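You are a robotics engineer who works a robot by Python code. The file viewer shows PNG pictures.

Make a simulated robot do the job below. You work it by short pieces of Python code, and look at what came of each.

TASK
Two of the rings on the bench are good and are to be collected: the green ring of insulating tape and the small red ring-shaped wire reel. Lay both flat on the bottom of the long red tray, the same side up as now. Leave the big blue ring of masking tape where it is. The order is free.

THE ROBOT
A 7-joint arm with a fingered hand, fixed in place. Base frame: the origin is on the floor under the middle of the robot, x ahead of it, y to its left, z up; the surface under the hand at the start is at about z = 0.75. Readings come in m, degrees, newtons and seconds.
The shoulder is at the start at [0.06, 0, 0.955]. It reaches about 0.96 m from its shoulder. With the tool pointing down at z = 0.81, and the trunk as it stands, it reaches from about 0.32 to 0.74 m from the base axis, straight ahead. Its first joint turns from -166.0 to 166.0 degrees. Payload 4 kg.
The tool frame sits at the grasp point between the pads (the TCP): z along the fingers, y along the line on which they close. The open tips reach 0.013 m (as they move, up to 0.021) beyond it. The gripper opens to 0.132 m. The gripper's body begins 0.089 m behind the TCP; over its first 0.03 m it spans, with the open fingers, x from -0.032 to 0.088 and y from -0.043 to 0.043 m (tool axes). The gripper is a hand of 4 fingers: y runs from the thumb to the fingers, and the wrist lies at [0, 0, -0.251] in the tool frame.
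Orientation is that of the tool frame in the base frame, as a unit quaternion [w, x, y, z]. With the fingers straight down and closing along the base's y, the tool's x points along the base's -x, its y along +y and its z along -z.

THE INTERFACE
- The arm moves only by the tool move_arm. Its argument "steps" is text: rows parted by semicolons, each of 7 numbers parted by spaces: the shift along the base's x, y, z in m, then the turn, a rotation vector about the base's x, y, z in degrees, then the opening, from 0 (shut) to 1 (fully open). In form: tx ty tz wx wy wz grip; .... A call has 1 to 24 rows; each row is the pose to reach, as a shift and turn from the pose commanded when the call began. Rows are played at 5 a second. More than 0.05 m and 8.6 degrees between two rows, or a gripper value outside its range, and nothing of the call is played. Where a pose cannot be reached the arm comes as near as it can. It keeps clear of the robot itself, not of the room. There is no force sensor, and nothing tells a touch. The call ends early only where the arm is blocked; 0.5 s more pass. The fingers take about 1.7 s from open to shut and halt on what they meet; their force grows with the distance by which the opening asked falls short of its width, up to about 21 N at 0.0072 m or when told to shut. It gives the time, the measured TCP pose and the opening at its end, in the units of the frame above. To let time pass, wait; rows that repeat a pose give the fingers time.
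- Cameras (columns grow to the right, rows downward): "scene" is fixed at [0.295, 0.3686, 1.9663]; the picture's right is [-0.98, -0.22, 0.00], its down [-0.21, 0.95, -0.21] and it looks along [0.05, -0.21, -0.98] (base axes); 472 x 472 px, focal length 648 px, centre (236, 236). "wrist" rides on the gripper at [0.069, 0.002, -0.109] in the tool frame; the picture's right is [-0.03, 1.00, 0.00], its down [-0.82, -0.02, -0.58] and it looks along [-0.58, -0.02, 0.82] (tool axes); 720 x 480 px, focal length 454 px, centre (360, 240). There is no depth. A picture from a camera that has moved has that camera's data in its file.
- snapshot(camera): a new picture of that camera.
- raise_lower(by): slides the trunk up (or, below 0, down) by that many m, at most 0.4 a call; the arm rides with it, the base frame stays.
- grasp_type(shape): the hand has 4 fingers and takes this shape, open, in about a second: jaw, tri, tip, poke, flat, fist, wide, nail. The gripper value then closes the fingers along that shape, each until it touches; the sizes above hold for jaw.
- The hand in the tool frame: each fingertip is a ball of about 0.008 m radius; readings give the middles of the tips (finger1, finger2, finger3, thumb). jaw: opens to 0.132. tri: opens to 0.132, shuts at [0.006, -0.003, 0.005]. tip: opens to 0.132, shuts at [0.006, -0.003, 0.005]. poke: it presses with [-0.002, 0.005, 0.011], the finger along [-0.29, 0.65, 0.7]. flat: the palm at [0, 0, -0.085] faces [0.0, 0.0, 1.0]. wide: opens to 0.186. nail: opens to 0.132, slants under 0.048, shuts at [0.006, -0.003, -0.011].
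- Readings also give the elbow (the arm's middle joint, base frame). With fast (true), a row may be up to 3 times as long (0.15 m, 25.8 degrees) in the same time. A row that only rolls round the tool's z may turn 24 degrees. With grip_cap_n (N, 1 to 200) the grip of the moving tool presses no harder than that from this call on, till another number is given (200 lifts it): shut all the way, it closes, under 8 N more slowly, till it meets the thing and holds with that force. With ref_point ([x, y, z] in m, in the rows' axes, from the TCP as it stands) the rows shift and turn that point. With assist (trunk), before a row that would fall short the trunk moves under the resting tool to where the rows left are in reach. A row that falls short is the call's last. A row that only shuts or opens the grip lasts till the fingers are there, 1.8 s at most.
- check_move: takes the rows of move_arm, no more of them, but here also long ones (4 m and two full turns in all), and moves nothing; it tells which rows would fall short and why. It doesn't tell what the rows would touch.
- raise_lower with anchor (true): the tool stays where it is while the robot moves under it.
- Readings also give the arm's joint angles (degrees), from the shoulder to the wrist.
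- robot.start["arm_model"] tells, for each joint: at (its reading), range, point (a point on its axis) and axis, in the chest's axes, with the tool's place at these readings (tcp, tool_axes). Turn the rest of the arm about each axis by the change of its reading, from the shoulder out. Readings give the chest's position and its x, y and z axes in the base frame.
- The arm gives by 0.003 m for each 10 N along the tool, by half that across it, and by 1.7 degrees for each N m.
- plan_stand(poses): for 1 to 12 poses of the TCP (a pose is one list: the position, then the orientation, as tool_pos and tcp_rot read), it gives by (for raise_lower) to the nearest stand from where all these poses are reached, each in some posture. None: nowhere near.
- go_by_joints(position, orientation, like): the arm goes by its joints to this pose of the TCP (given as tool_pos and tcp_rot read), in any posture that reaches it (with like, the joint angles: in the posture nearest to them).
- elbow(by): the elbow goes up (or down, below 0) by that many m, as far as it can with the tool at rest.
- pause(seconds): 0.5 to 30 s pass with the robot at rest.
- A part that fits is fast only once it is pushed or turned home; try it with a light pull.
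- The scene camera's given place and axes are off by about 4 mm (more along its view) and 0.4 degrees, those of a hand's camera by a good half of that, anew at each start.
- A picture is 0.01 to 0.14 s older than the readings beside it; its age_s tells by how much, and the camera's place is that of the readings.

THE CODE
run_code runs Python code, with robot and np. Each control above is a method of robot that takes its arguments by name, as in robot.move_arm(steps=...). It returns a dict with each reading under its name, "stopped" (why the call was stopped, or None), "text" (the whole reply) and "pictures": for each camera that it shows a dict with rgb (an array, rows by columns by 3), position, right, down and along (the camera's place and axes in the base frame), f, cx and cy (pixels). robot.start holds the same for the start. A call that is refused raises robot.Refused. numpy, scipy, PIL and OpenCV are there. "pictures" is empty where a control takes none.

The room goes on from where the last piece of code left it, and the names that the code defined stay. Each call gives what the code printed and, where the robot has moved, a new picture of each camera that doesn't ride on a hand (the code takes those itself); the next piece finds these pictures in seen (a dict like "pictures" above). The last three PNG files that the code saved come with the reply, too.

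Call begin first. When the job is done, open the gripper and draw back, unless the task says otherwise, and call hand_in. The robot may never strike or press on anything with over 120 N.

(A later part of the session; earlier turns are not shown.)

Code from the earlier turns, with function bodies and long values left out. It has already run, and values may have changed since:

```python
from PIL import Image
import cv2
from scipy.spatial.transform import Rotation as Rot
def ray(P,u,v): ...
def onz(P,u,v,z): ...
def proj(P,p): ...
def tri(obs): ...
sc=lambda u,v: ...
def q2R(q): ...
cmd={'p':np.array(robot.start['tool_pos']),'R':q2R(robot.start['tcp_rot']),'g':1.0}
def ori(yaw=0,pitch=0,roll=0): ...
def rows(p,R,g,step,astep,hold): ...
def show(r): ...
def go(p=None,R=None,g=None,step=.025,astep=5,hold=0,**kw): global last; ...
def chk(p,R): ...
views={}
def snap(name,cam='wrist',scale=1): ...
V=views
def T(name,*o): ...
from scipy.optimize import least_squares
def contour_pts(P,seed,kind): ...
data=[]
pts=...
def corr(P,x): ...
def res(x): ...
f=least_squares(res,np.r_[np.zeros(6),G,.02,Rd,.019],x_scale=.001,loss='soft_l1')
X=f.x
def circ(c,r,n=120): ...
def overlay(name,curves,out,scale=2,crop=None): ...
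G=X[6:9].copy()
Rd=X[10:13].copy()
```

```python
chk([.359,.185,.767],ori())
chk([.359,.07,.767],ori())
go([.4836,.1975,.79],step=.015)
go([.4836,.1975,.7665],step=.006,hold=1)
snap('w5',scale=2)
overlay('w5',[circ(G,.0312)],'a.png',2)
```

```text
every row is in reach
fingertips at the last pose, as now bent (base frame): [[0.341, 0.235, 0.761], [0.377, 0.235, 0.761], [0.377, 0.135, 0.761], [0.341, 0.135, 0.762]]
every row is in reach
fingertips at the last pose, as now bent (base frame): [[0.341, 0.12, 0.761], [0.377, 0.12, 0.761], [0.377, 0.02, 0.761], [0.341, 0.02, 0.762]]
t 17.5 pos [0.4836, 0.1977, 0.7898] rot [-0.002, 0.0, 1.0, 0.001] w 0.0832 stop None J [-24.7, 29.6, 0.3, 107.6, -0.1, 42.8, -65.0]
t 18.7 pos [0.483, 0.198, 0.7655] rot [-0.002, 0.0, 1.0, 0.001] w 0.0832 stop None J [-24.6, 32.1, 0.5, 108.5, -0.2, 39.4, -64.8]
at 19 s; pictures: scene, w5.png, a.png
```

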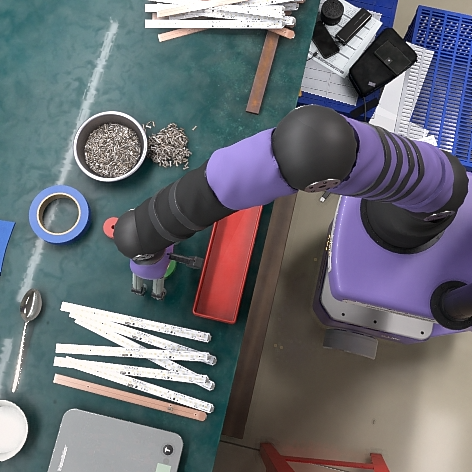

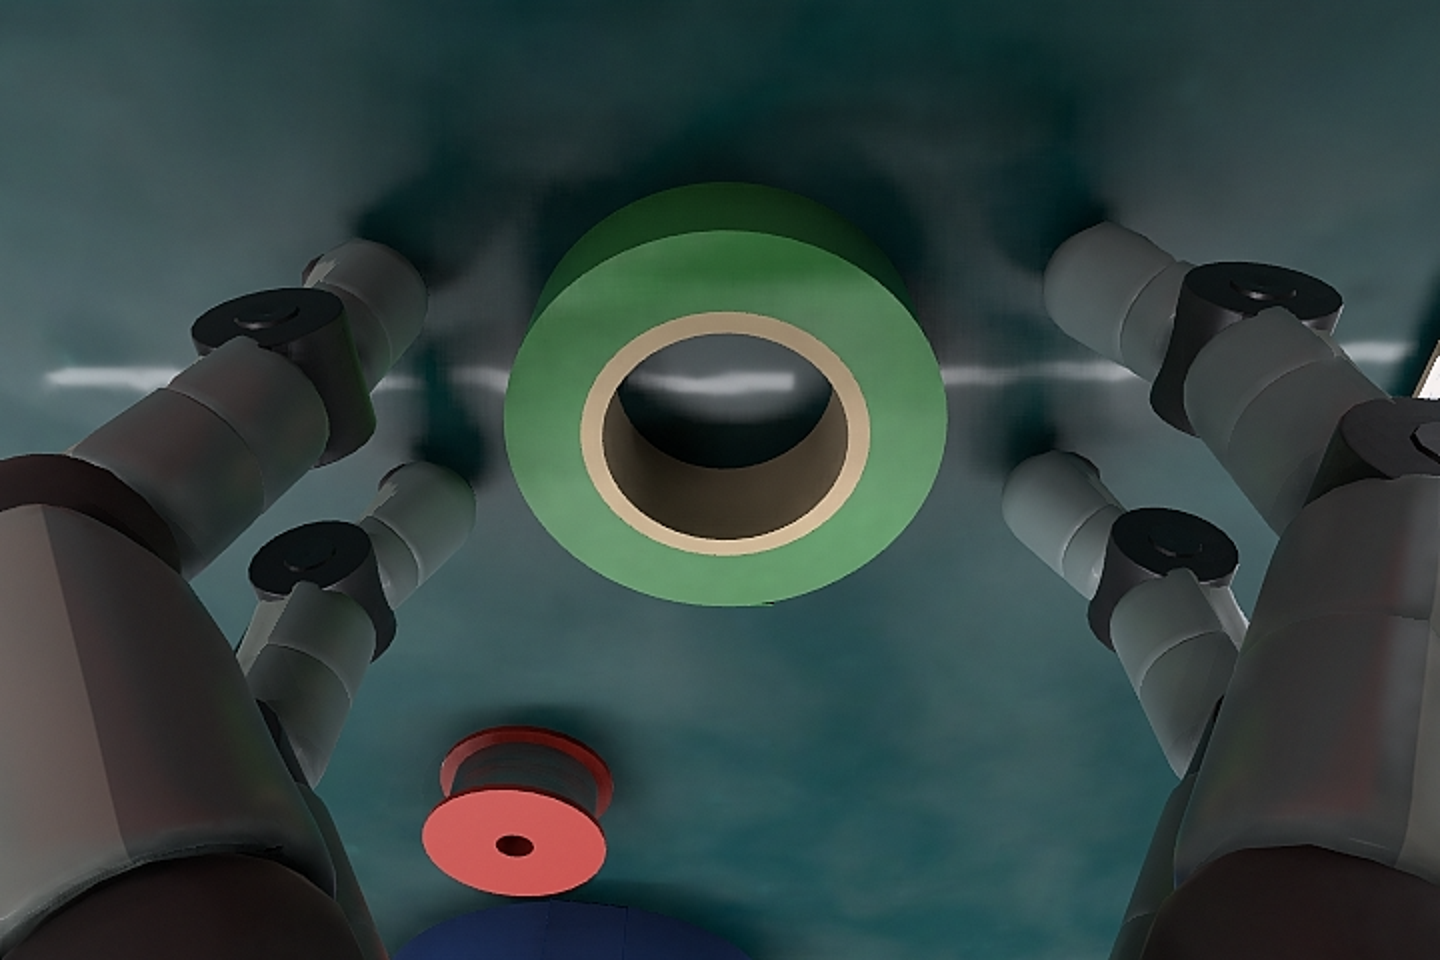

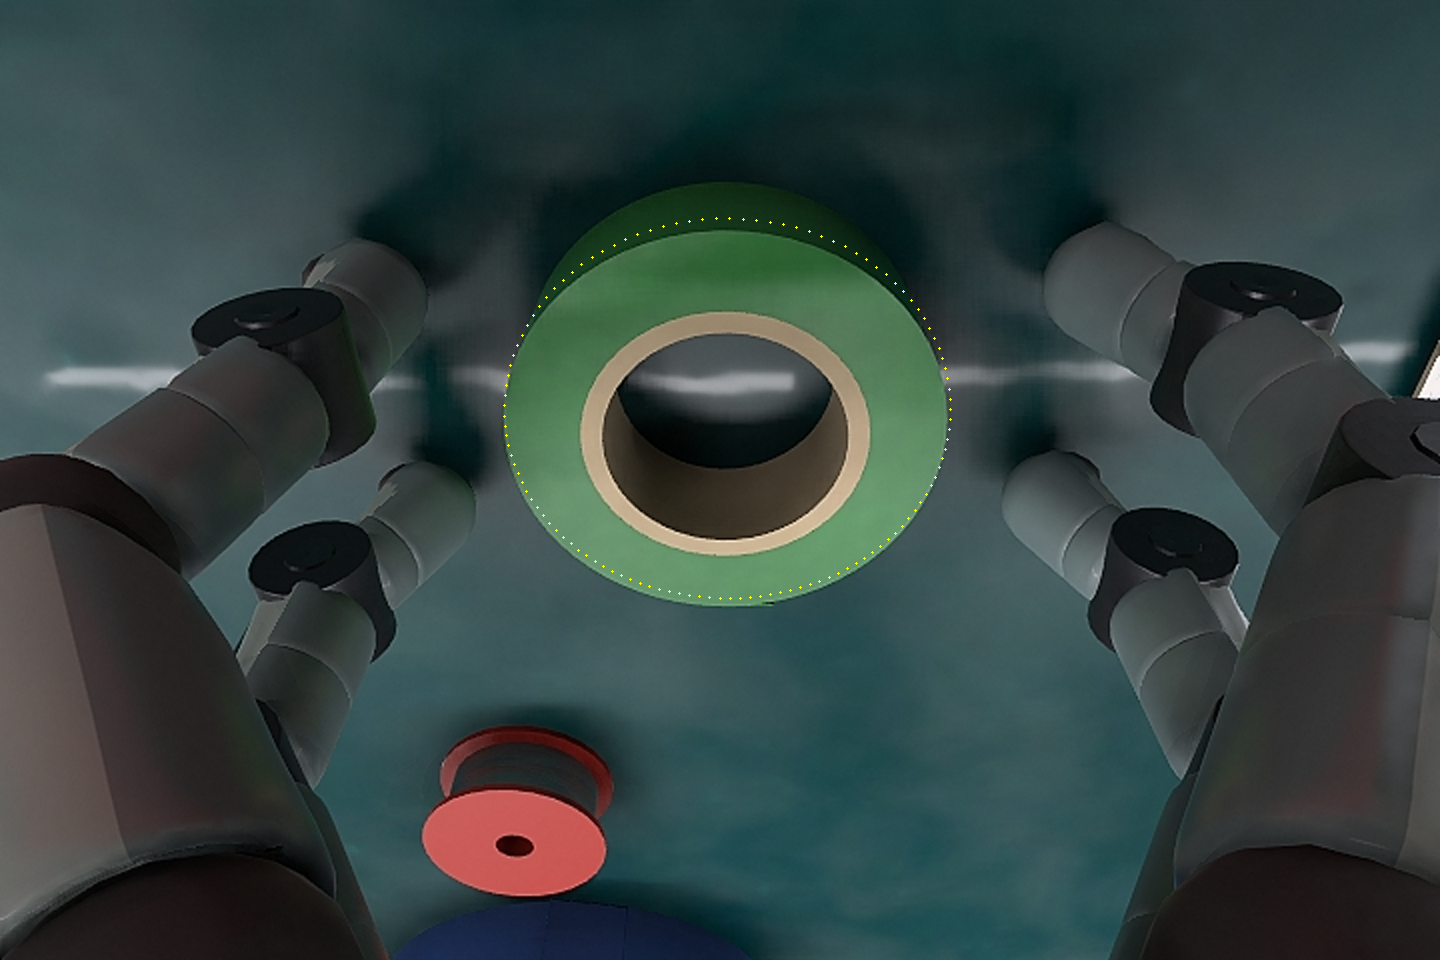

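```python
names=['w0','w1','w2','w3','w4','w5']
for k,(c,kind) in enumerate([(G,'cream'),(Rd,'red')]):
    try: data.append(('w5',k,contour_pts(V['w5'],proj(V['w5'],c),kind)))
    except Exception as e: print(k,e)
def res(x):
    out=list(x[:3]/np.radians(.25))+list(x[3:6]/.002)
    C={n:corr(V[n],x) for n in names}
    for n,k,c in data:
        cx,cy,cz,rr=x[6+4*k:10+4*k]; P=C[n]
        d=P['along']+np.outer((c[:,0]-360)/P['f'],P['right'])+np.outer((c[:,1]-240)/P['f'],P['down'])
        t=(cz-P['position'][2])/d[:,2]; q=P['position']+d*t[:,None]
        out+=list((np.hypot(q[:,0]-cx,q[:,1]-cy)-rr)/t*P['f']/3)
    for o in pts:
        p,_=tri([(C[n],u/2,v/2) for n,u,v in o])
        for n,u,v in o: out+=list((proj(C[n],p)-[u/2,v/2])/1.)
    return np.array(out)
f=least_squares(res,X,x_scale=.001,loss='soft_l1'); X=f.x
print([(n,k,len(c)) for n,k,c in data])
print(np.degrees(X[:3]),X[3:6],X[6:10],X[10:14],np.sqrt(np.mean(f.fun**2))*3)
for o in pts: print(tri([(corr(V[n],X),u/2,v/2) for n,u,v in o]))
r=go(g=0,grip_cap_n=10,hold=1); print(r['fingertips'])
snap('w6',scale=2)
```

```text
[('w0', 0, 61), ('w0', 1, 65), ('w1', 0, 66), ('w1', 1, 62), ('w2', 0, 63), ('w3', 0, 62), ('w3', 1, 64), ('w4', 0, 64), ('w4', 1, 66), ('w5', 0, 61), ('w5', 1, 61)]
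[-0.6801 -0.2107 -0.5588] [-0.      0.0004 -0.0004] [0.4872 0.1975 0.7684 0.02  ] [0.5881 0.1516 0.7673 0.0189] 2.0562256920490274
(array([ 0.432 , -0.0313,  0.7539]), [array([ 0.3, -0.2]), array([-0.4,  0.3])])
(array([0.4005, 0.2732, 0.7787]), [array([ 0.5, -1.4]), array([-1.8,  0.7]), array([1.6, 0.7])])
(array([0.3239, 0.2764, 0.7715]), [array([0.5, 0.3]), array([-0.5, -0.3])])
(array([ 0.3261, -0.056 ,  0.7727]), [array([-0.,  0.]), array([0., 0.])])
(array([0.3269, 0.2739, 0.7458]), [array([0.6, 0.3]), array([-0.6, -0.3])])
(array([0.399 , 0.2737, 0.7482]), [array([0.2, 0.1]), array([-0.2, -0.1])])
t 20.9 pos [0.483, 0.198, 0.7657] rot [-0.002, 0.0, 1.0, 0.001] w 0.0446 stop None J [-24.6, 32.1, 0.5, 108.5, -0.2, 39.5, -64.8]
[[0.0185, 0.0297, 0.0057], [-0.018, 0.0297, 0.0047], [-0.0179, -0.0313, 0.0047], [0.0189, -0.03, 0.0048]]
at 21 s; pictures: scene, w6.png
```

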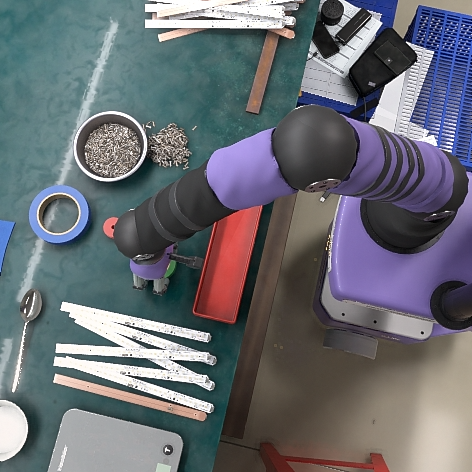

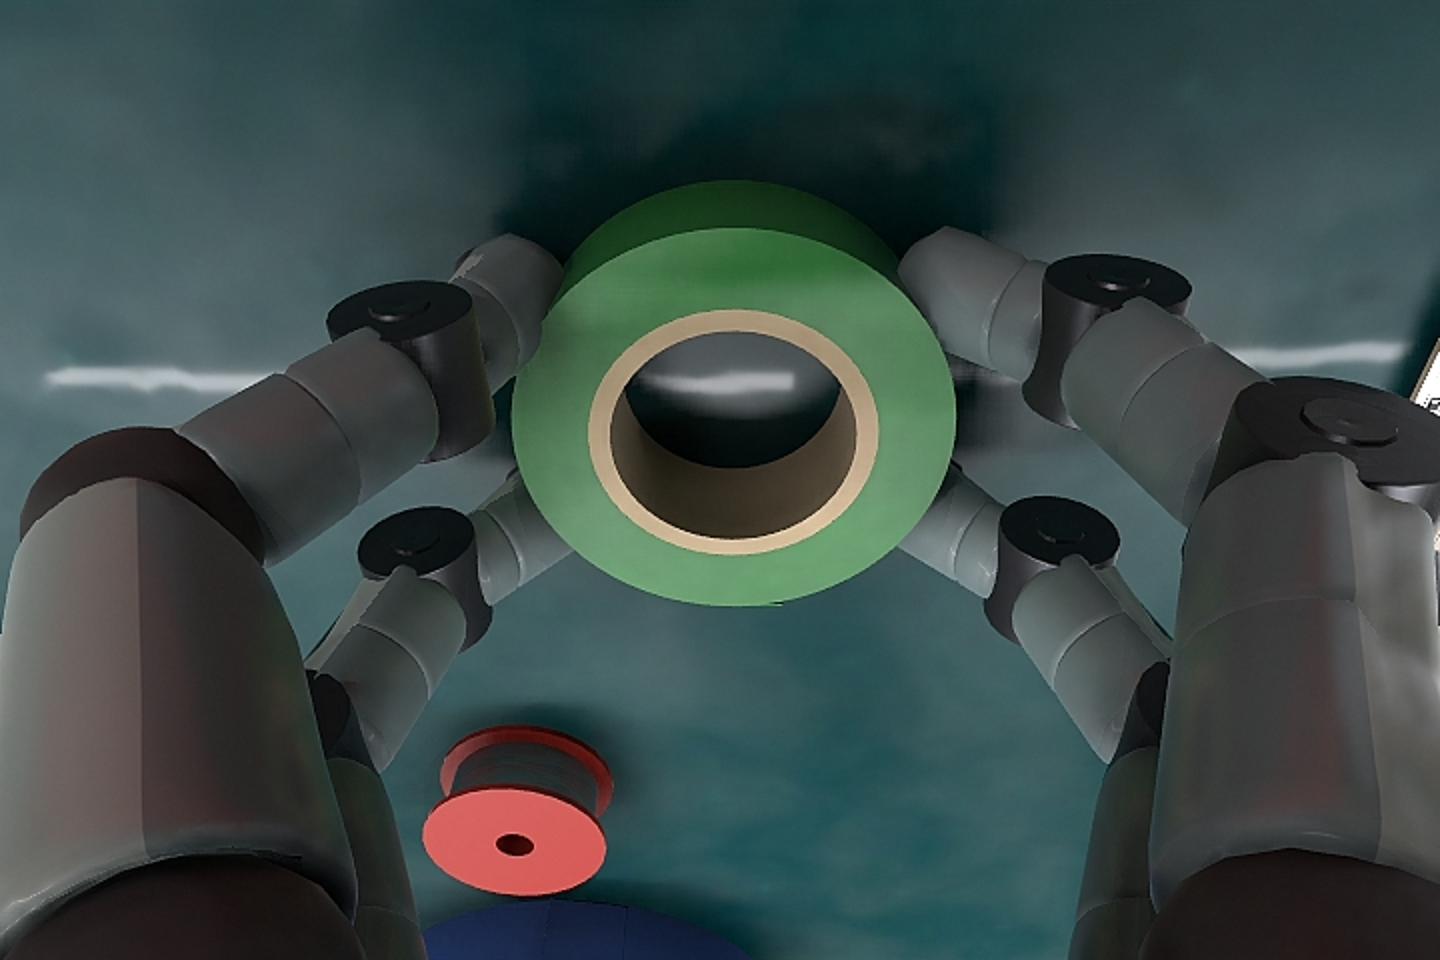

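```python
go([.4836,.1975,.785],step=.006)
go([.4836,.1975,.83],step=.012)
snap('w7',scale=1)
```

```text
t 22.0 pos [0.4844, 0.1989, 0.7846] rot [-0.002, 0.0, 1.0, 0.001] w 0.0446 stop None J [-24.5, 30.1, 0.7, 107.8, -0.3, 42.1, -64.8]
t 23.2 pos [0.484, 0.1975, 0.831] rot [-0.001, 0.0, 1.0, 0.001] w 0.0446 stop None J [-24.1, 25.8, 1.0, 105.6, -0.4, 48.6, -64.7]
at 23 s; pictures: scene, w7.png
```

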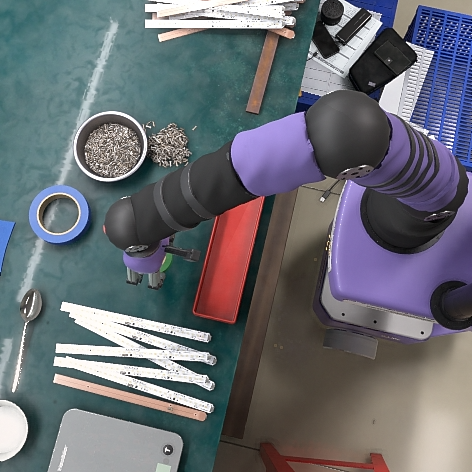

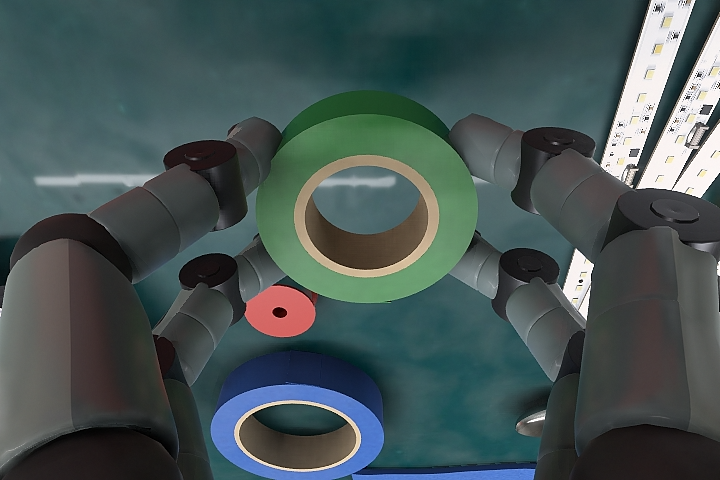

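```python
go([.3585,.175,.83],step=.015,hold=1)
snap('w8',scale=2)
go([.3585,.175,.803],step=.008,hold=1)
snap('w9',scale=2)
```

```text
t 25.4 pos [0.3589, 0.1755, 0.8296] rot [-0.001, 0.0, 1.0, 0.002] w 0.0001 stop None J [-27.4, 10.8, 3.2, 129.6, -0.8, 39.5, -58.9]
t 26.6 pos [0.3587, 0.1743, 0.8035] rot [-0.002, 0.0, 1.0, 0.001] w 0.0001 stop None J [-27.4, 14.3, 3.2, 131.1, -1.1, 34.8, -58.6]
at 27 s; pictures: scene, w8.png, w9.png
```

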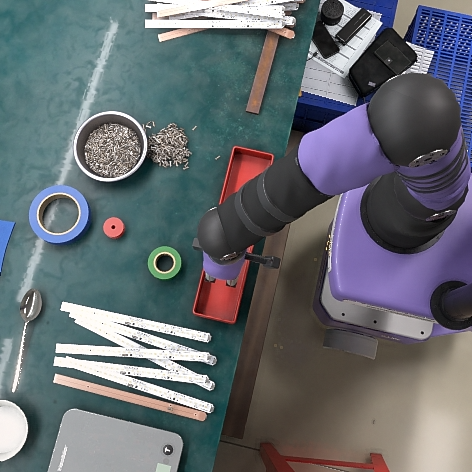

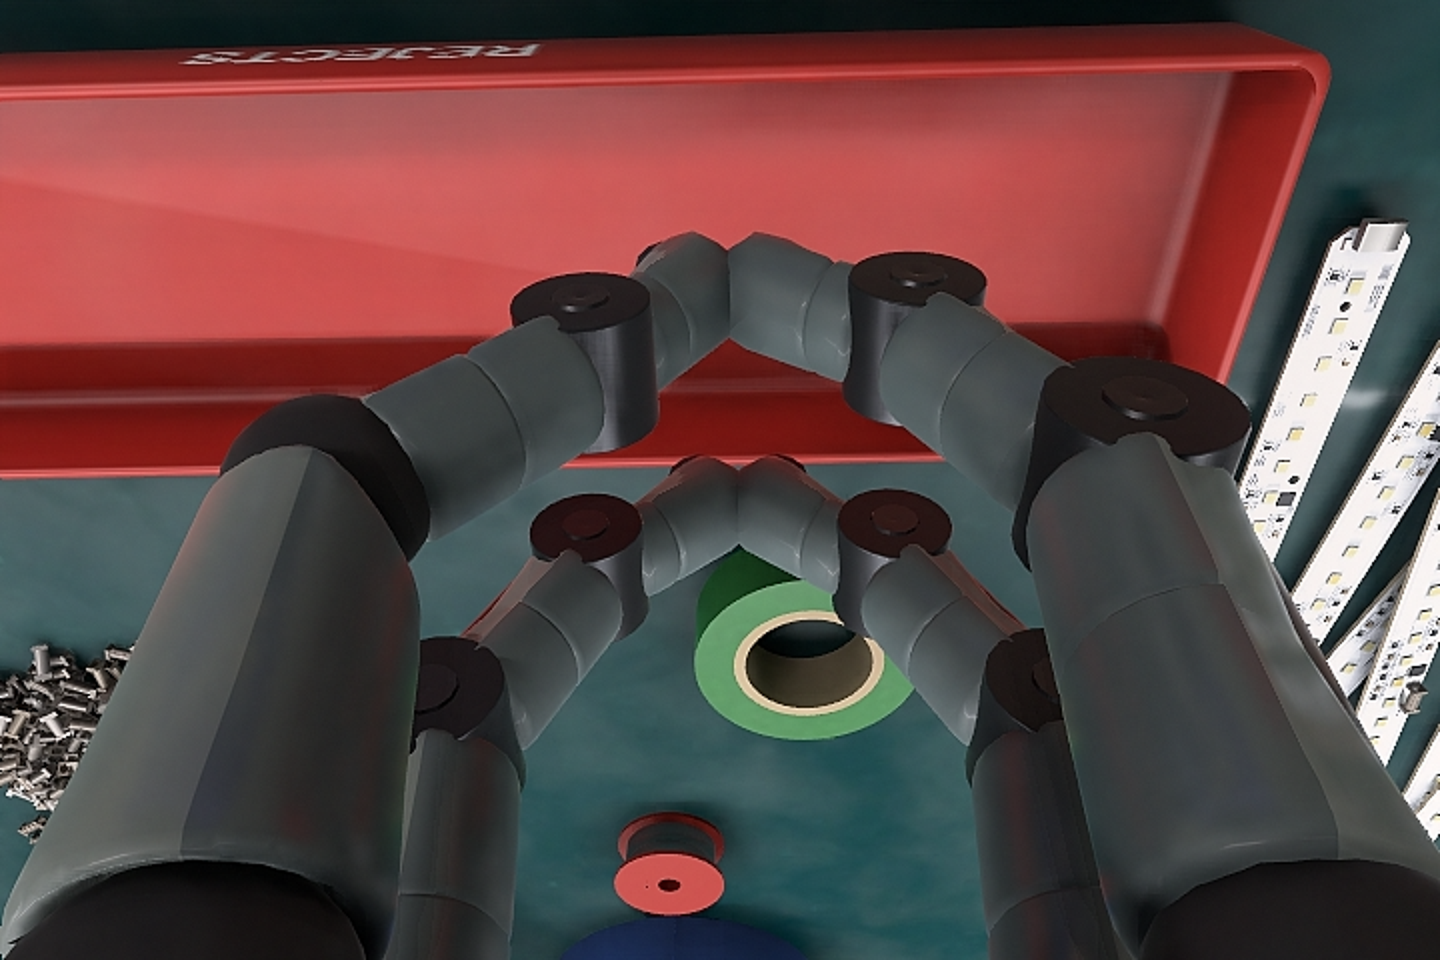

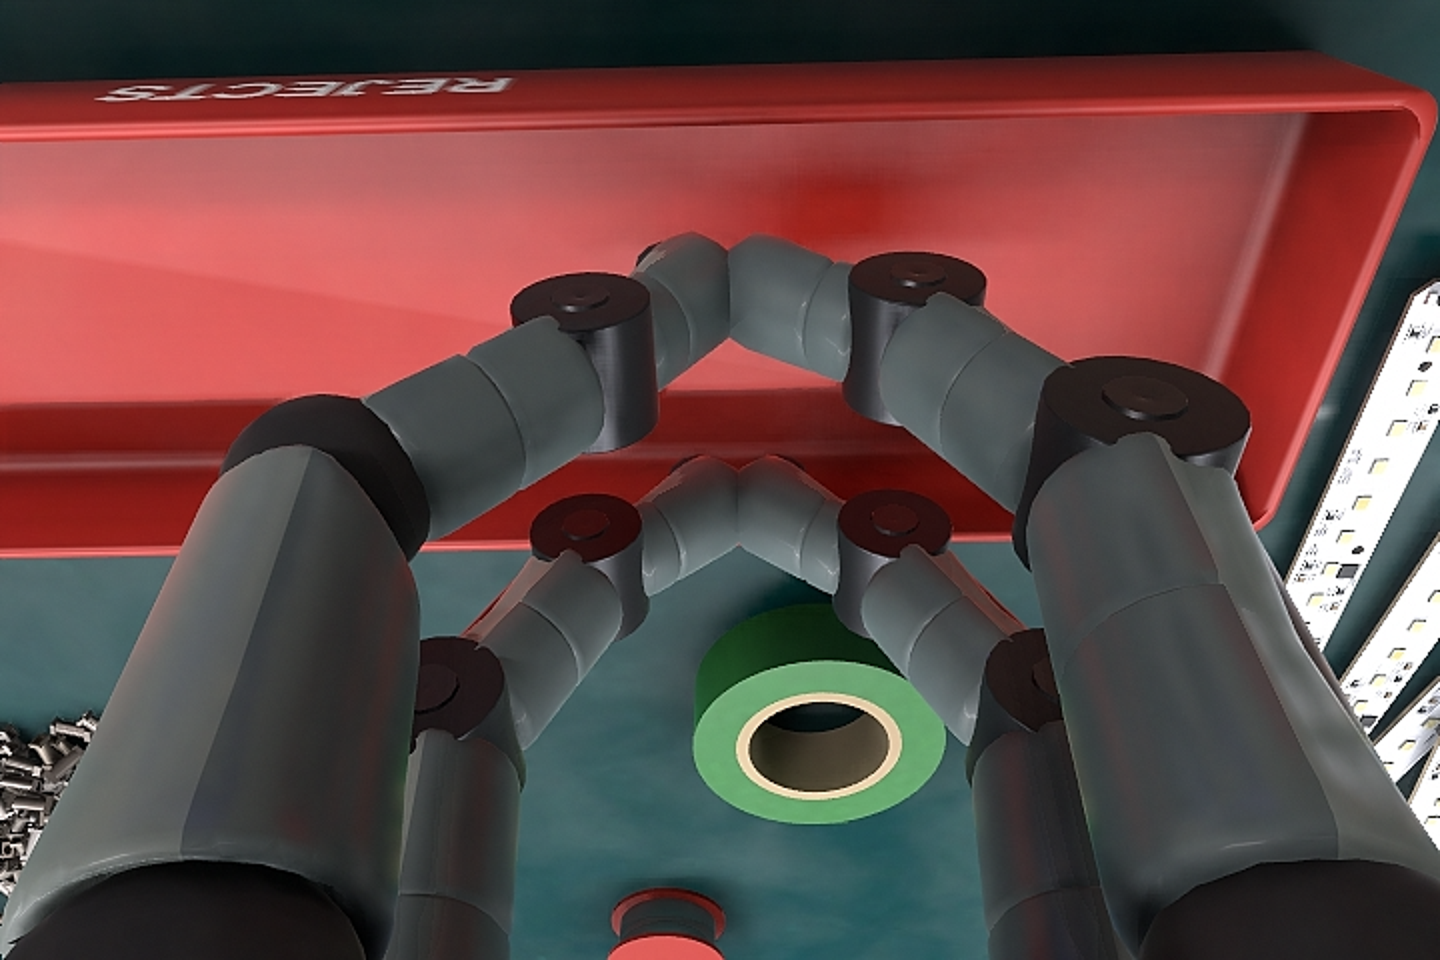

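```python
go([.3585,.175,.85],step=.02)
go(g=.65)
go([.475,.198,.85],step=.025,hold=1)
snap('w10',scale=2)
P=V['w10']
def fitcirc(name,seed,kind,z,Xc):
    P=corr(V[name],Xc); c=contour_pts(P,proj(P,seed),kind)
    q=np.array([onz(P,u,v,z)[:2] for u,v in c])
    f=least_squares(lambda x:np.hypot(q[:,0]-x[0],q[:,1]-x[1])-x[2],[*q.mean(0),.02],loss='soft_l1',f_scale=.0003); return f.x,np.std(f.fun)
for n,s in [('w4',G),('w5',G),('w10',[.475,.198,.768])]:
    print(n,V[n]['tool_pos'],fitcirc(n,s,'cream',.7684,X))
print('w6',fitcirc('w6',G,'cream',.7684,X),'w7',fitcirc('w7',G+[0,0,.065],'cream',.7684+.0653,X))
a=Image.fromarray(V['w4']['rgb']).crop((280,15,440,185)).resize((800,850),Image.BICUBIC)
b=Image.fromarray(V['w10']['rgb']).crop((280,20,440,190)).resize((800,850),Image.BICUBIC)
im=Image.new('RGB',(1600,850)); im.paste(a,(0,0)); im.paste(b,(800,0)); im.save('a.png')
```

```text
t 27.6 pos [0.3584, 0.1748, 0.8499] rot [-0.001, 0.0, 1.0, 0.002] w 0.0001 stop None J [-26.9, 8.4, 3.7, 128.1, -0.6, 43.4, -59.1]
t 28.9 pos [0.3583, 0.1748, 0.8494] rot [-0.002, 0.0, 1.0, 0.001] w 0.0852 stop None J [-26.9, 8.5, 3.7, 128.1, -0.6, 43.4, -59.1]
t 30.4 pos [0.4742, 0.1972, 0.8515] rot [-0.002, 0.0, 1.0, 0.001] w 0.0854 stop None J [-25.4, 23.0, 0.0, 105.9, 0.2, 51.2, -64.7]
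w4 [0.483 0.198 0.86 ] (array([0.4865, 0.1978, 0.0205]), np.float64(4.759330132197582e-05))
w5 [0.4836 0.1975 0.7665] (array([0.4884, 0.1972, 0.0192]), np.float64(0.0014905128102682384))
w10 [0.475 0.198 0.85 ] (array([0.4762, 0.1966, 0.0204]), np.float64(5.073995202220958e-05))
w6 (array([0.4872, 0.1986, 0.0206]), np.float64(8.0710063263619e-05)) w7 (array([0.4881, 0.1977, 0.0197]), np.float64(0.0014037483138225355))
at 30 s; pictures: scene, w10.png, a.png
```

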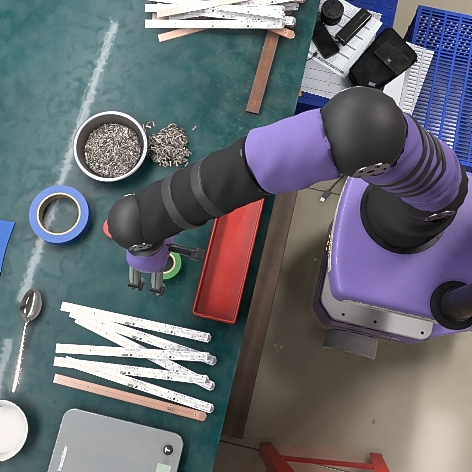

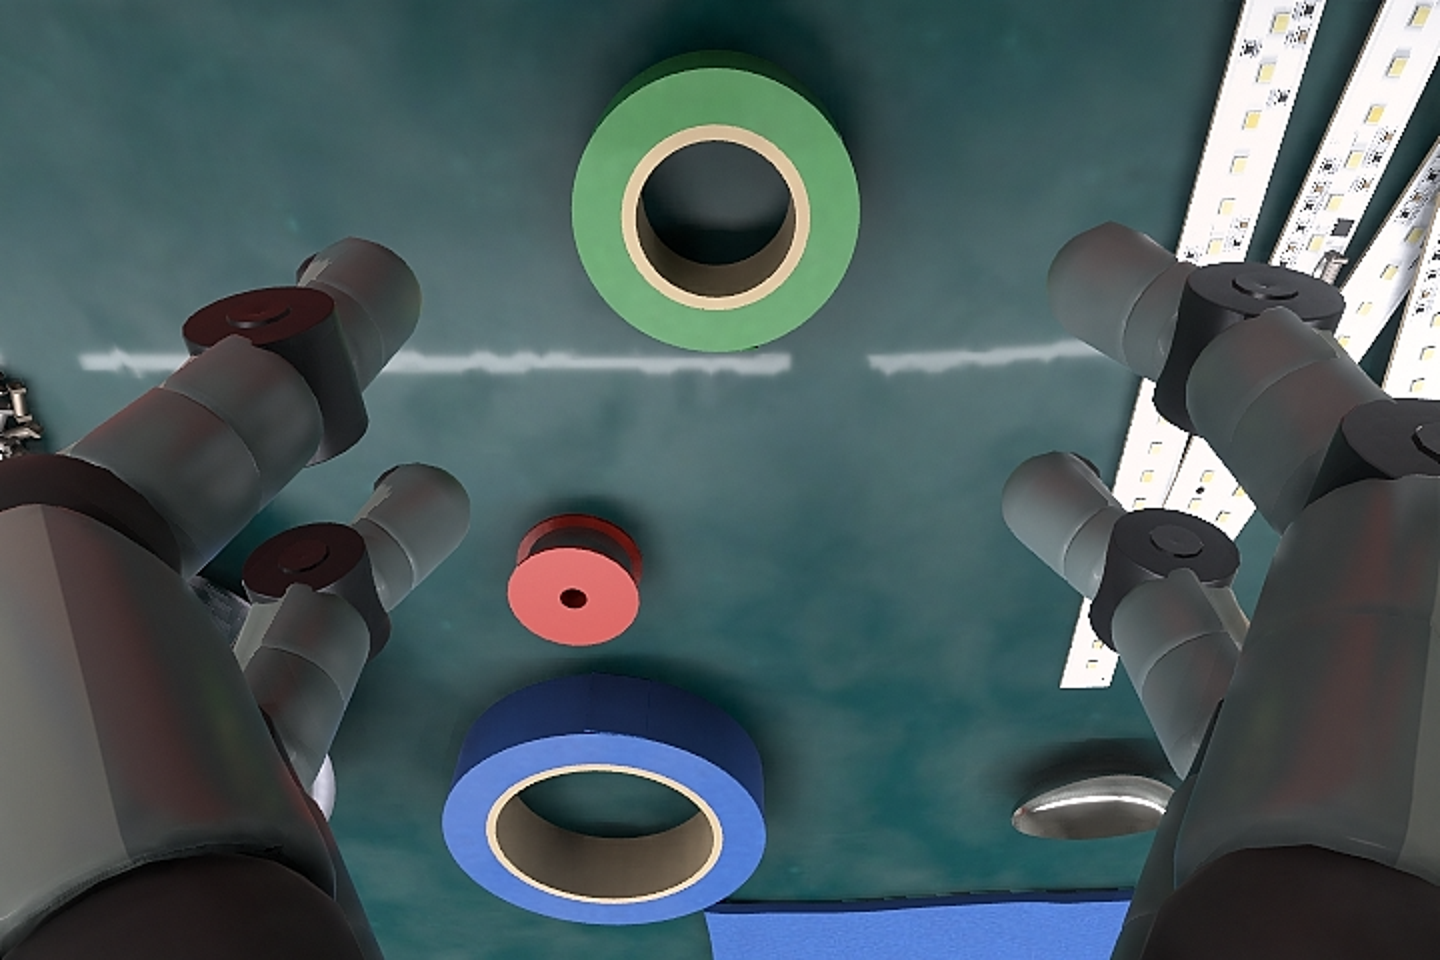

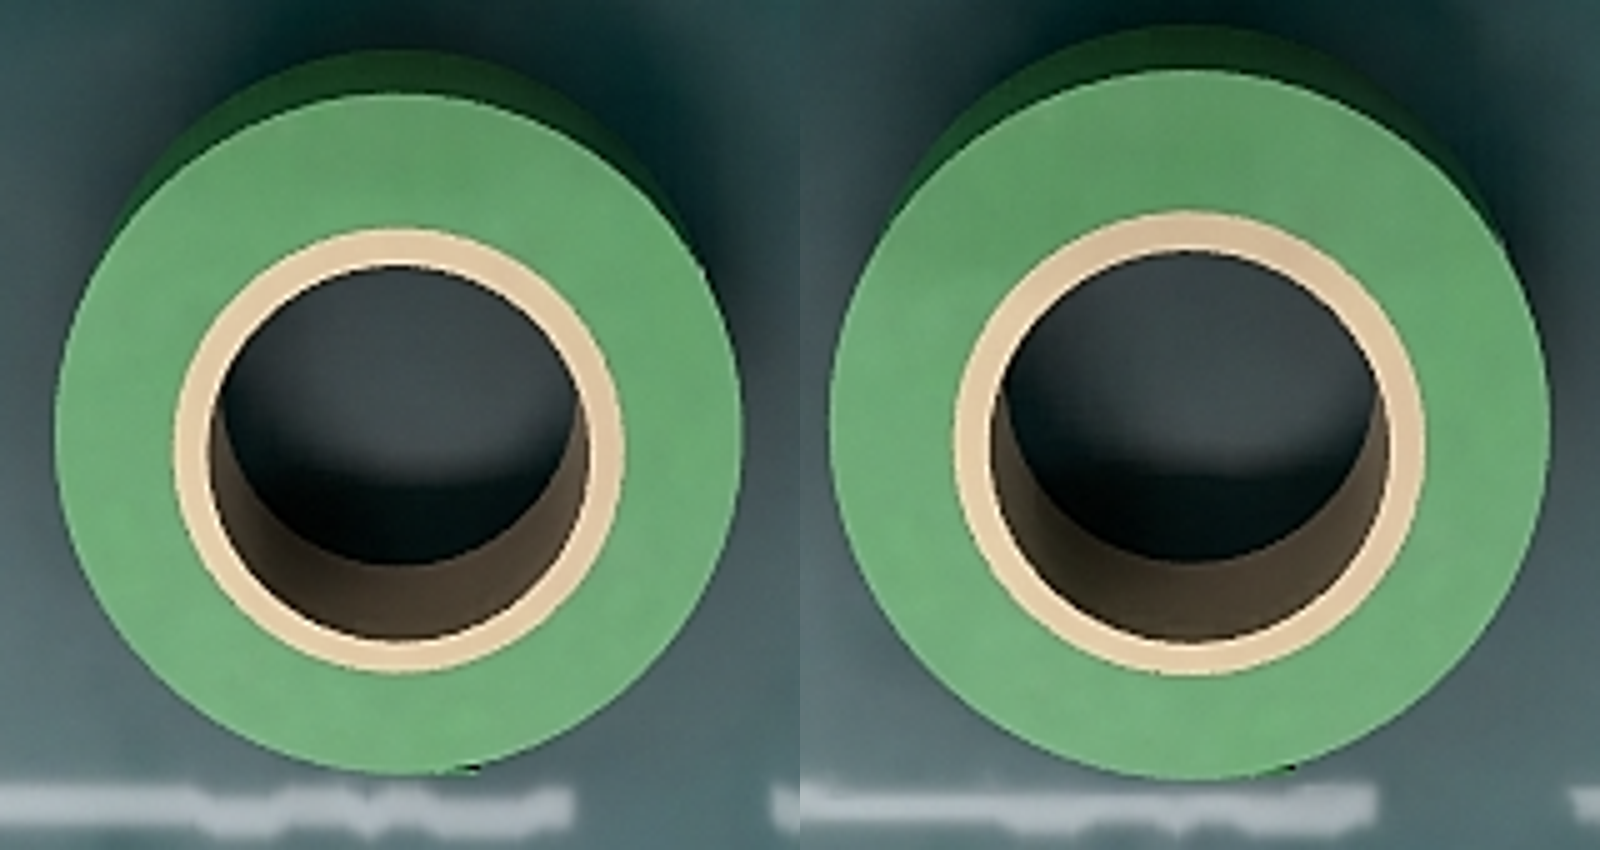

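```python
def contour_pts(P,seed,kind):
    im=cv2.resize(P['rgb'],None,fx=4,fy=4,interpolation=cv2.INTER_CUBIC).astype(int)
    r,g,b=im[...,0],im[...,1],im[...,2]
    if kind=='cream': m=(r>125)&(r>b+15)&(g>105)&(r-g<60)&(r>=g-12)
    if kind=='red': m=(r>160)&(r-g>55)&(g>65)
    m=m.astype(np.uint8)
    cs,_=cv2.findContours(m,cv2.RETR_EXTERNAL,cv2.CHAIN_APPROX_NONE)
    cs=[c for c in cs if cv2.pointPolygonTest(cv2.convexHull(c),(seed[0]*4.,seed[1]*4.),False)>0]
    c=max(cs,key=len)[:,0,:]
    c=c[(c[:,1]<1915)&(c[:,1]>3)]
    return (c[::max(1,len(c)//60)]+.5)/4
data=[]
names=['w0','w1','w2','w3','w4','w5','w6','w8','w9','w10']
G2=np.array([.473,.197,.768])
for n in names:
    for k,(c,kind) in enumerate([(G,'cream'),(Rd,'red'),(G2,'cream')]):
        if k==0 and n in('w6','w8','w9','w10'): continue
        if k==2 and n not in('w9','w10'): continue
        s=proj(V[n],c)
        if 0<s[1]<470:
            try:
                fx,sd=fitcirc(n,c,kind,.768,X); print(n,k,fx,round(sd*1000,2))
                if sd<.0003: data.append((n,k,contour_pts(V[n],s,kind)))
            except Exception as e: print(n,k,e)
f=least_squares(res,np.r_[X[:14],G2,.02],x_scale=.001,loss='soft_l1'); X=f.x
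print(np.degrees(X[:3]),X[3:6],X[6:10],X[10:14],X[14:],np.sqrt(np.mean(f.fun**2))*3)
for o in pts: print(tri([(corr(V[n],X),u/2,v/2) for n,u,v in o]))
print('w6',fitcirc('w6',G,'cream',X[8],X),'w7',fitcirc('w7',G+[0,0,.065],'cream',X[8]+.0653,X))
tips=np.array([[0.0185, 0.0297, 0.0057], [-0.018, 0.0297, 0.0047], [-0.0179, -0.0313, 0.0047], [0.0189, -0.03, 0.0048]])
tb=q2R([-.002,0,1,.001]).apply(tips)+[.483,.198,.7657]
overlay('w6',[circ(t,.008,30) for t in tb]+[circ(X[6:9],.0312)],'a.png',3,(150,60,570,330))
```

```text
w0 0 [0.4877 0.1979 0.0202] 0.06
w0 1 [0.5874 0.1519 0.0187] 0.19
w1 0 [0.4878 0.1973 0.0203] 0.08
w1 1 [0.588  0.1515 0.0189] 0.59
w2 0 [0.4872 0.1984 0.0204] 0.06
w3 0 [0.4871 0.1966 0.0202] 0.06
w3 1 [0.5877 0.1512 0.0187] 0.08
w4 0 [0.4866 0.1978 0.0206] 0.05
w4 1 [0.5875 0.152  0.019 ] 0.1
w5 0 [0.4876 0.1974 0.0206] 0.05
w5 1 [0.5869 0.152  0.0189] 0.13
w6 1 [0.5869 0.1521 0.0189] 0.13
w8 1 [0.5884 0.1524 0.019 ] 0.16
w9 2 [0.4804 0.1977 0.0208] 0.1
w10 1 [0.5874 0.1529 0.0189] 0.11
w10 2 [0.4764 0.1966 0.0205] 0.05
[-0.4046 -0.1651 -0.4418] [-0.0001 -0.0029 -0.0007] [0.4826 0.1977 0.7681 0.0202] [0.5836 0.1521 0.7653 0.0188] [0.4712 0.1971 0.7699 0.0201] 0.7979288696630737
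(array([ 0.4269, -0.031 ,  0.7537]), [array([ 0.3, -0.2]), array([-0.4,  0.2])])
(array([0.3961, 0.2736, 0.7788]), [array([ 0.4, -1.5]), array([-1.3,  0.8]), array([1. , 0.8])])
(array([0.3196, 0.2765, 0.7726]), [array([0.3, 0.2]), array([-0.3, -0.2])])
(array([ 0.3209, -0.0555,  0.7726]), [array([0. , 0.1]), array([-0.1, -0. ])])
(array([0.3224, 0.274 , 0.7469]), [array([0.4, 0.2]), array([-0.4, -0.2])])
(array([0.3944, 0.2738, 0.7486]), [array([0., 0.]), array([-0., -0.])])
w6 (array([0.4826, 0.1988, 0.0203]), np.float64(4.7896472313729485e-05)) w7 (array([0.483 , 0.1977, 0.0202]), np.float64(3.971982450691174e-05))
at 30 s; pictures: a.png
```

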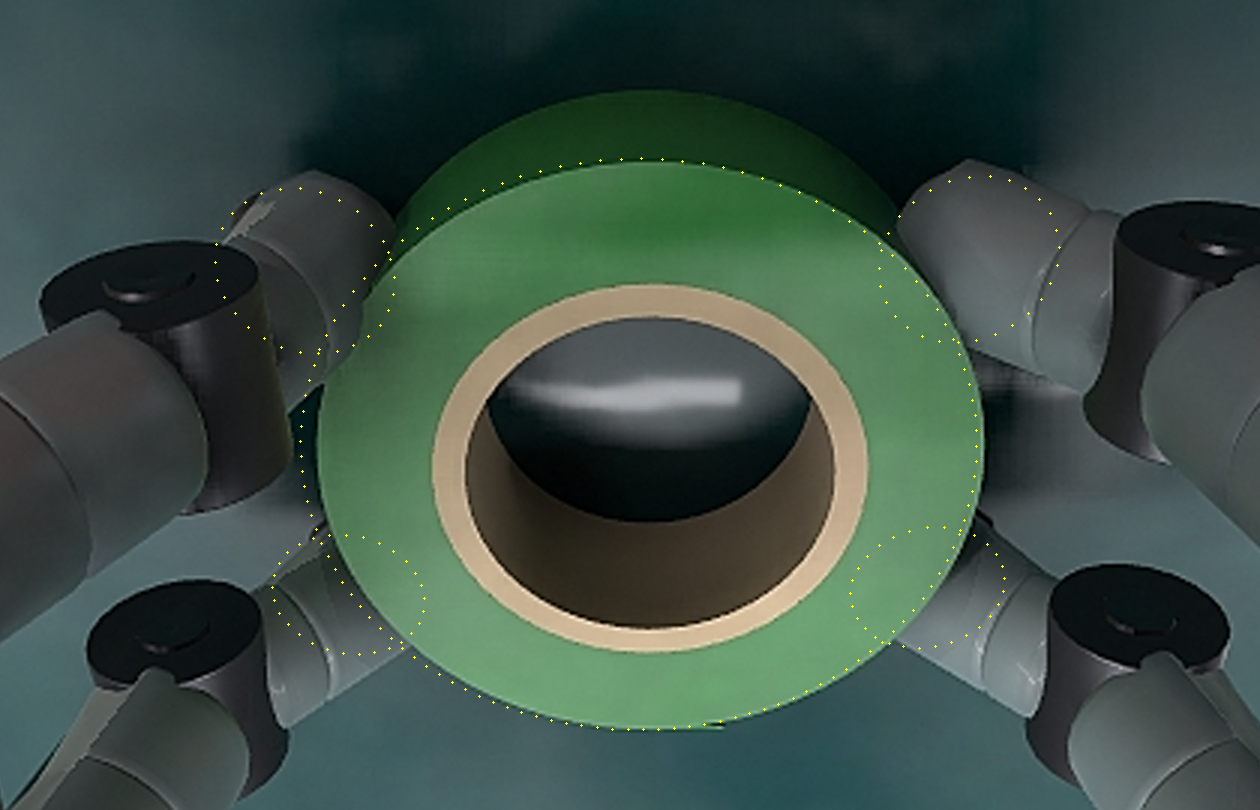

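```python
go([.472,.197,.79],step=.015,hold=1)
go([.472,.197,.7652],step=.005,hold=1)
snap('w11'); print(fitcirc('w11',[.472,.197,.768],'cream',.768,X))
for cap in (3,6,10,16):
    r=go(g=0,grip_cap_n=cap,hold=2); print(cap,r['fingertips'])
    snap('c%d'%cap); print(fitcirc('c%d'%cap,[.472,.197,.768],'cream',.768,X))
print(r['text'])
```

```text
t 31.8 pos [0.4723, 0.197, 0.7906] rot [-0.002, 0.0, 1.0, 0.001] w 0.0854 stop None J [-25.1, 28.3, 0.5, 109.8, -0.1, 41.9, -64.4]
t 33.0 pos [0.4717, 0.197, 0.7645] rot [-0.002, 0.0, 1.0, 0.001] w 0.0854 stop None J [-25.0, 30.9, 0.6, 110.7, -0.3, 38.4, -64.3]
(array([0.4733, 0.1963, 0.0202]), np.float64(4.2200702231501575e-05))
t 35.4 pos [0.472, 0.1971, 0.7646] rot [-0.002, 0.0, 1.0, 0.001] w 0.0454 stop None J [-25.0, 30.9, 0.6, 110.7, -0.3, 38.4, -64.3]
3 [[0.0183, 0.0299, 0.0059], [-0.0186, 0.0306, 0.0065], [-0.0176, -0.0319, 0.0044], [0.0196, -0.0313, 0.0052]]
(array([0.4727, 0.1985, 0.0203]), np.float64(4.424910888732082e-05))
t 36.1 pos [0.472, 0.1972, 0.7645] rot [-0.002, 0.0, 1.0, 0.001] w 0.0461 stop None J [-25.0, 30.9, 0.6, 110.7, -0.3, 38.4, -64.3]
6 [[0.0189, 0.0286, 0.0047], [-0.0189, 0.0304, 0.0048], [-0.0176, -0.0319, 0.0044], [0.0196, -0.0313, 0.0052]]
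(array([0.4729, 0.1982, 0.0203]), np.float64(4.169103048541969e-05))
t 36.8 pos [0.472, 0.1972, 0.7645] rot [-0.002, 0.0, 1.0, 0.001] w 0.0446 stop None J [-25.0, 30.9, 0.6, 110.7, -0.3, 38.4, -64.3]
10 [[0.0189, 0.0286, 0.0047], [-0.0189, 0.0304, 0.0048], [-0.018, -0.0312, 0.0052], [0.0189, -0.0291, 0.0044]]
(array([0.4729, 0.1984, 0.0203]), np.float64(3.791373760738716e-05))
t 37.5 pos [0.472, 0.1972, 0.7645] rot [-0.002, 0.0, 1.0, 0.001] w 0.0446 stop None J [-25.0, 30.9, 0.6, 110.7, -0.3, 38.4, -64.3]
16 [[0.0189, 0.0286, 0.0047], [-0.0189, 0.0304, 0.0048], [-0.018, -0.0312, 0.0052], [0.0189, -0.0291, 0.0044]]
(array([0.4732, 0.1986, 0.0204]), np.float64(3.9487323448196175e-05))
time_s: 37.5
tool_pos: [0.472, 0.1972, 0.7645]
tcp_rot: [-0.002, 0.0, 1.0, 0.001]
gripper_width: 0.0446
shape: jaw
fingertips: [[0.0189, 0.0286, 0.0047], [-0.0189, 0.0304, 0.0048], [-0.018, -0.0312, 0.0052], [0.0189, -0.0291, 0.0044]]
joint angles: [-25.0, 30.9, 0.6, 110.7, -0.3, 38.4, -64.3]
elbow: [0.26, 0.0949, 1.253]
joints allow a turn about the tool's z of: [290.0, -160.0]
trunk travel left (down, up): [-0.4, 0.19]
chest position: [-0.0001, -0.0002, 0.9547]
chest axes: [[1.0, -0.0002, -0.0002], [0.0002, 1.0, -0.0001], [0.0002, 0.0001, 1.0]]
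at 38 s; pictures: scene, c6.png, c10.png, c16.png
```

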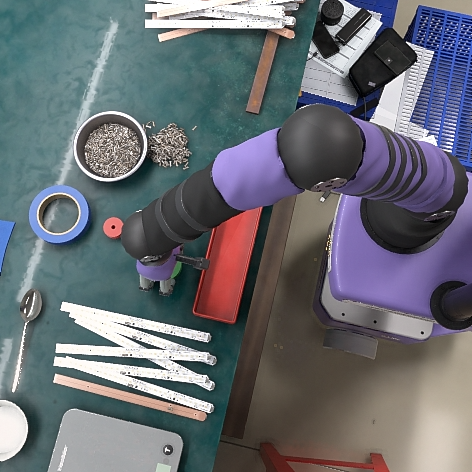

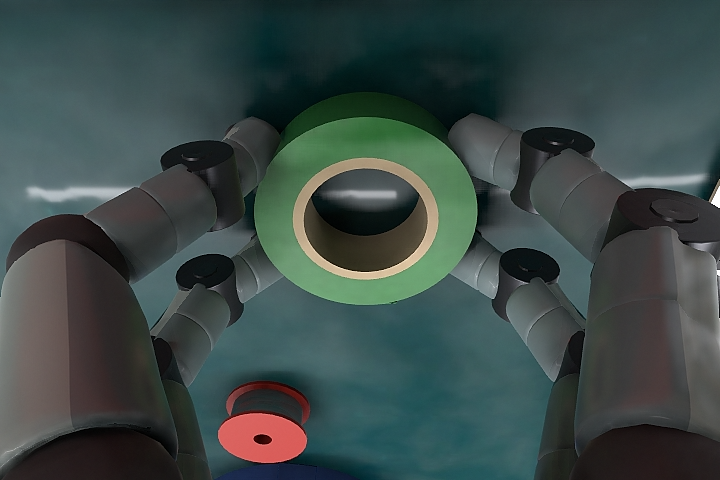

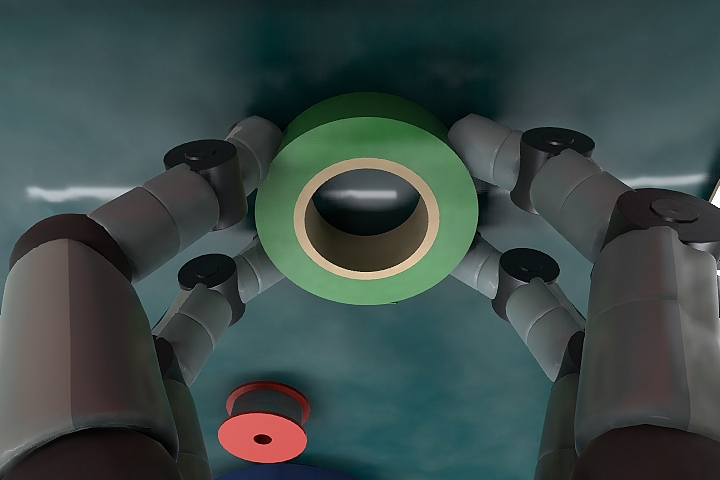

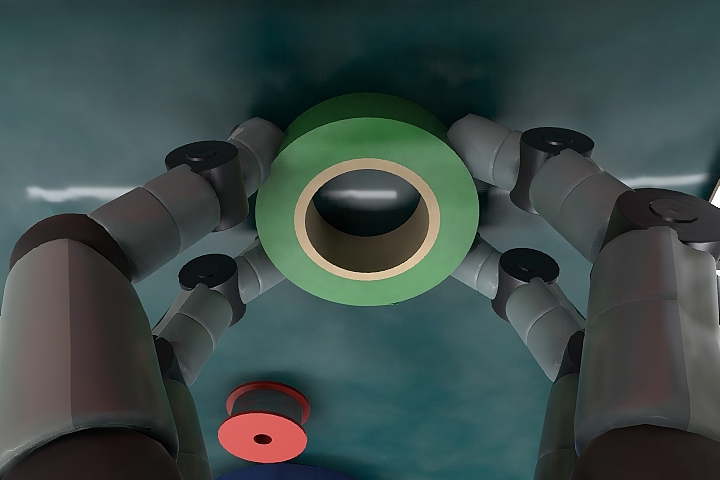

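```python
def inhand(n,kind='cream',dz=.0035):
    P=snap(n); p=np.array(last['tool_pos'])
    try:
        fx,sd=fitcirc(n,p+[0,0,dz],kind,p[2]+dz,X); print('  in hand',(fx-[p[0],p[1],0])*1000,round(sd*1000,2))
    except Exception as e: print('  no fit',e)
go([.472,.197,.771],step=.003); inhand('h1')
go([.492,.197,.771],step=.01); inhand('h2')
go([.462,.19,.771],step=.015); inhand('h3')
robot.pause(seconds=3); inhand('h4')
```

```text
t 38.2 pos [0.4725, 0.1969, 0.771] rot [-0.001, 0.0, 1.0, 0.001] w 0.0446 stop None J [-24.9, 30.3, 0.6, 110.5, -0.3, 39.2, -64.2]
  in hand [ 0.2614  2.0686 20.2422] 0.04
t 39.2 pos [0.493, 0.1986, 0.771] rot [-0.002, 0.0, 1.0, 0.001] w 0.0446 stop None J [-23.9, 32.5, 0.8, 106.3, -0.4, 41.2, -65.2]
  in hand [-0.6405  0.5479 20.2733] 0.05
t 40.1 pos [0.4629, 0.1912, 0.7698] rot [-0.001, 0.0, 1.0, 0.001] w 0.0446 stop None J [-24.5, 29.0, 1.0, 113.0, -0.6, 37.9, -64.2]
  in hand [ 0.6426  0.4523 20.6431] 0.04
  in hand [ 1.0158  0.5008 20.6573] 0.04
at 43 s; pictures: scene, h2.png, h3.png, h4.png
```

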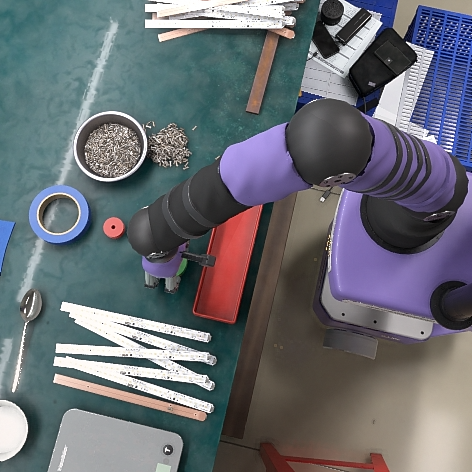

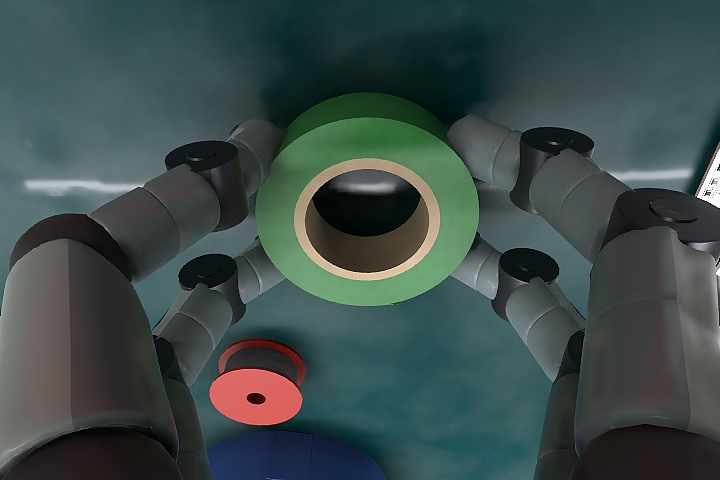

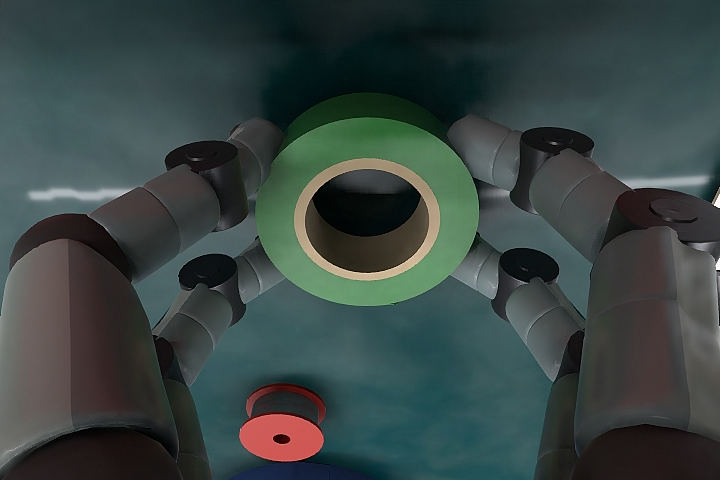

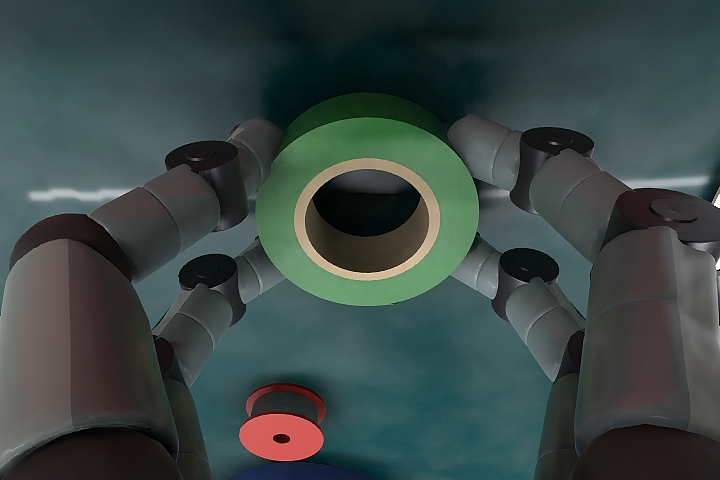

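```python
def smooth(p,n,hold=1):
    global last
    p=np.array(p,float); dp=p-cmd['p']
    fr=[(1-np.cos(np.pi*(i+1)/n))/2 for i in range(n)]+[1]*hold
    r=robot.move_arm(steps='; '.join(' '.join('%.5f'%x for x in [*(dp*f),0,0,0,cmd['g']]) for f in fr))
    cmd['p']=p; last=r; show(r)
    if r['stopped']: print(r['text'])
    return r
r=smooth([.462,.18,.806],8); inhand('h5')
if r['gripper_width']>.04:
    r=smooth([.3585,.175,.806],20); inhand('h6')
    overlay('h6',[np.linspace([x,.0,z],[x,.27,z],80) for x,z in [(.3205,.777),(.396,.777),(.3944,.750)]],'a.png',2)
```

```text
t 44.9 pos [0.4627, 0.1802, 0.8063] rot [-0.001, 0.0, 1.0, 0.001] w 0.0446 stop None J [-23.0, 24.8, 1.2, 112.5, -0.5, 42.7, -65.5]
  in hand [-1.6549  1.209  20.1476] 0.04
t 49.6 pos [0.3587, 0.1754, 0.8068] rot [-0.002, 0.0, 1.0, 0.001] w 0.0447 stop None J [-27.4, 13.6, 3.1, 130.9, -1.0, 35.5, -58.7]
  in hand [-0.9434  1.8194 20.0785] 0.04
at 50 s; pictures: scene, h5.png, h6.png, a.png
```

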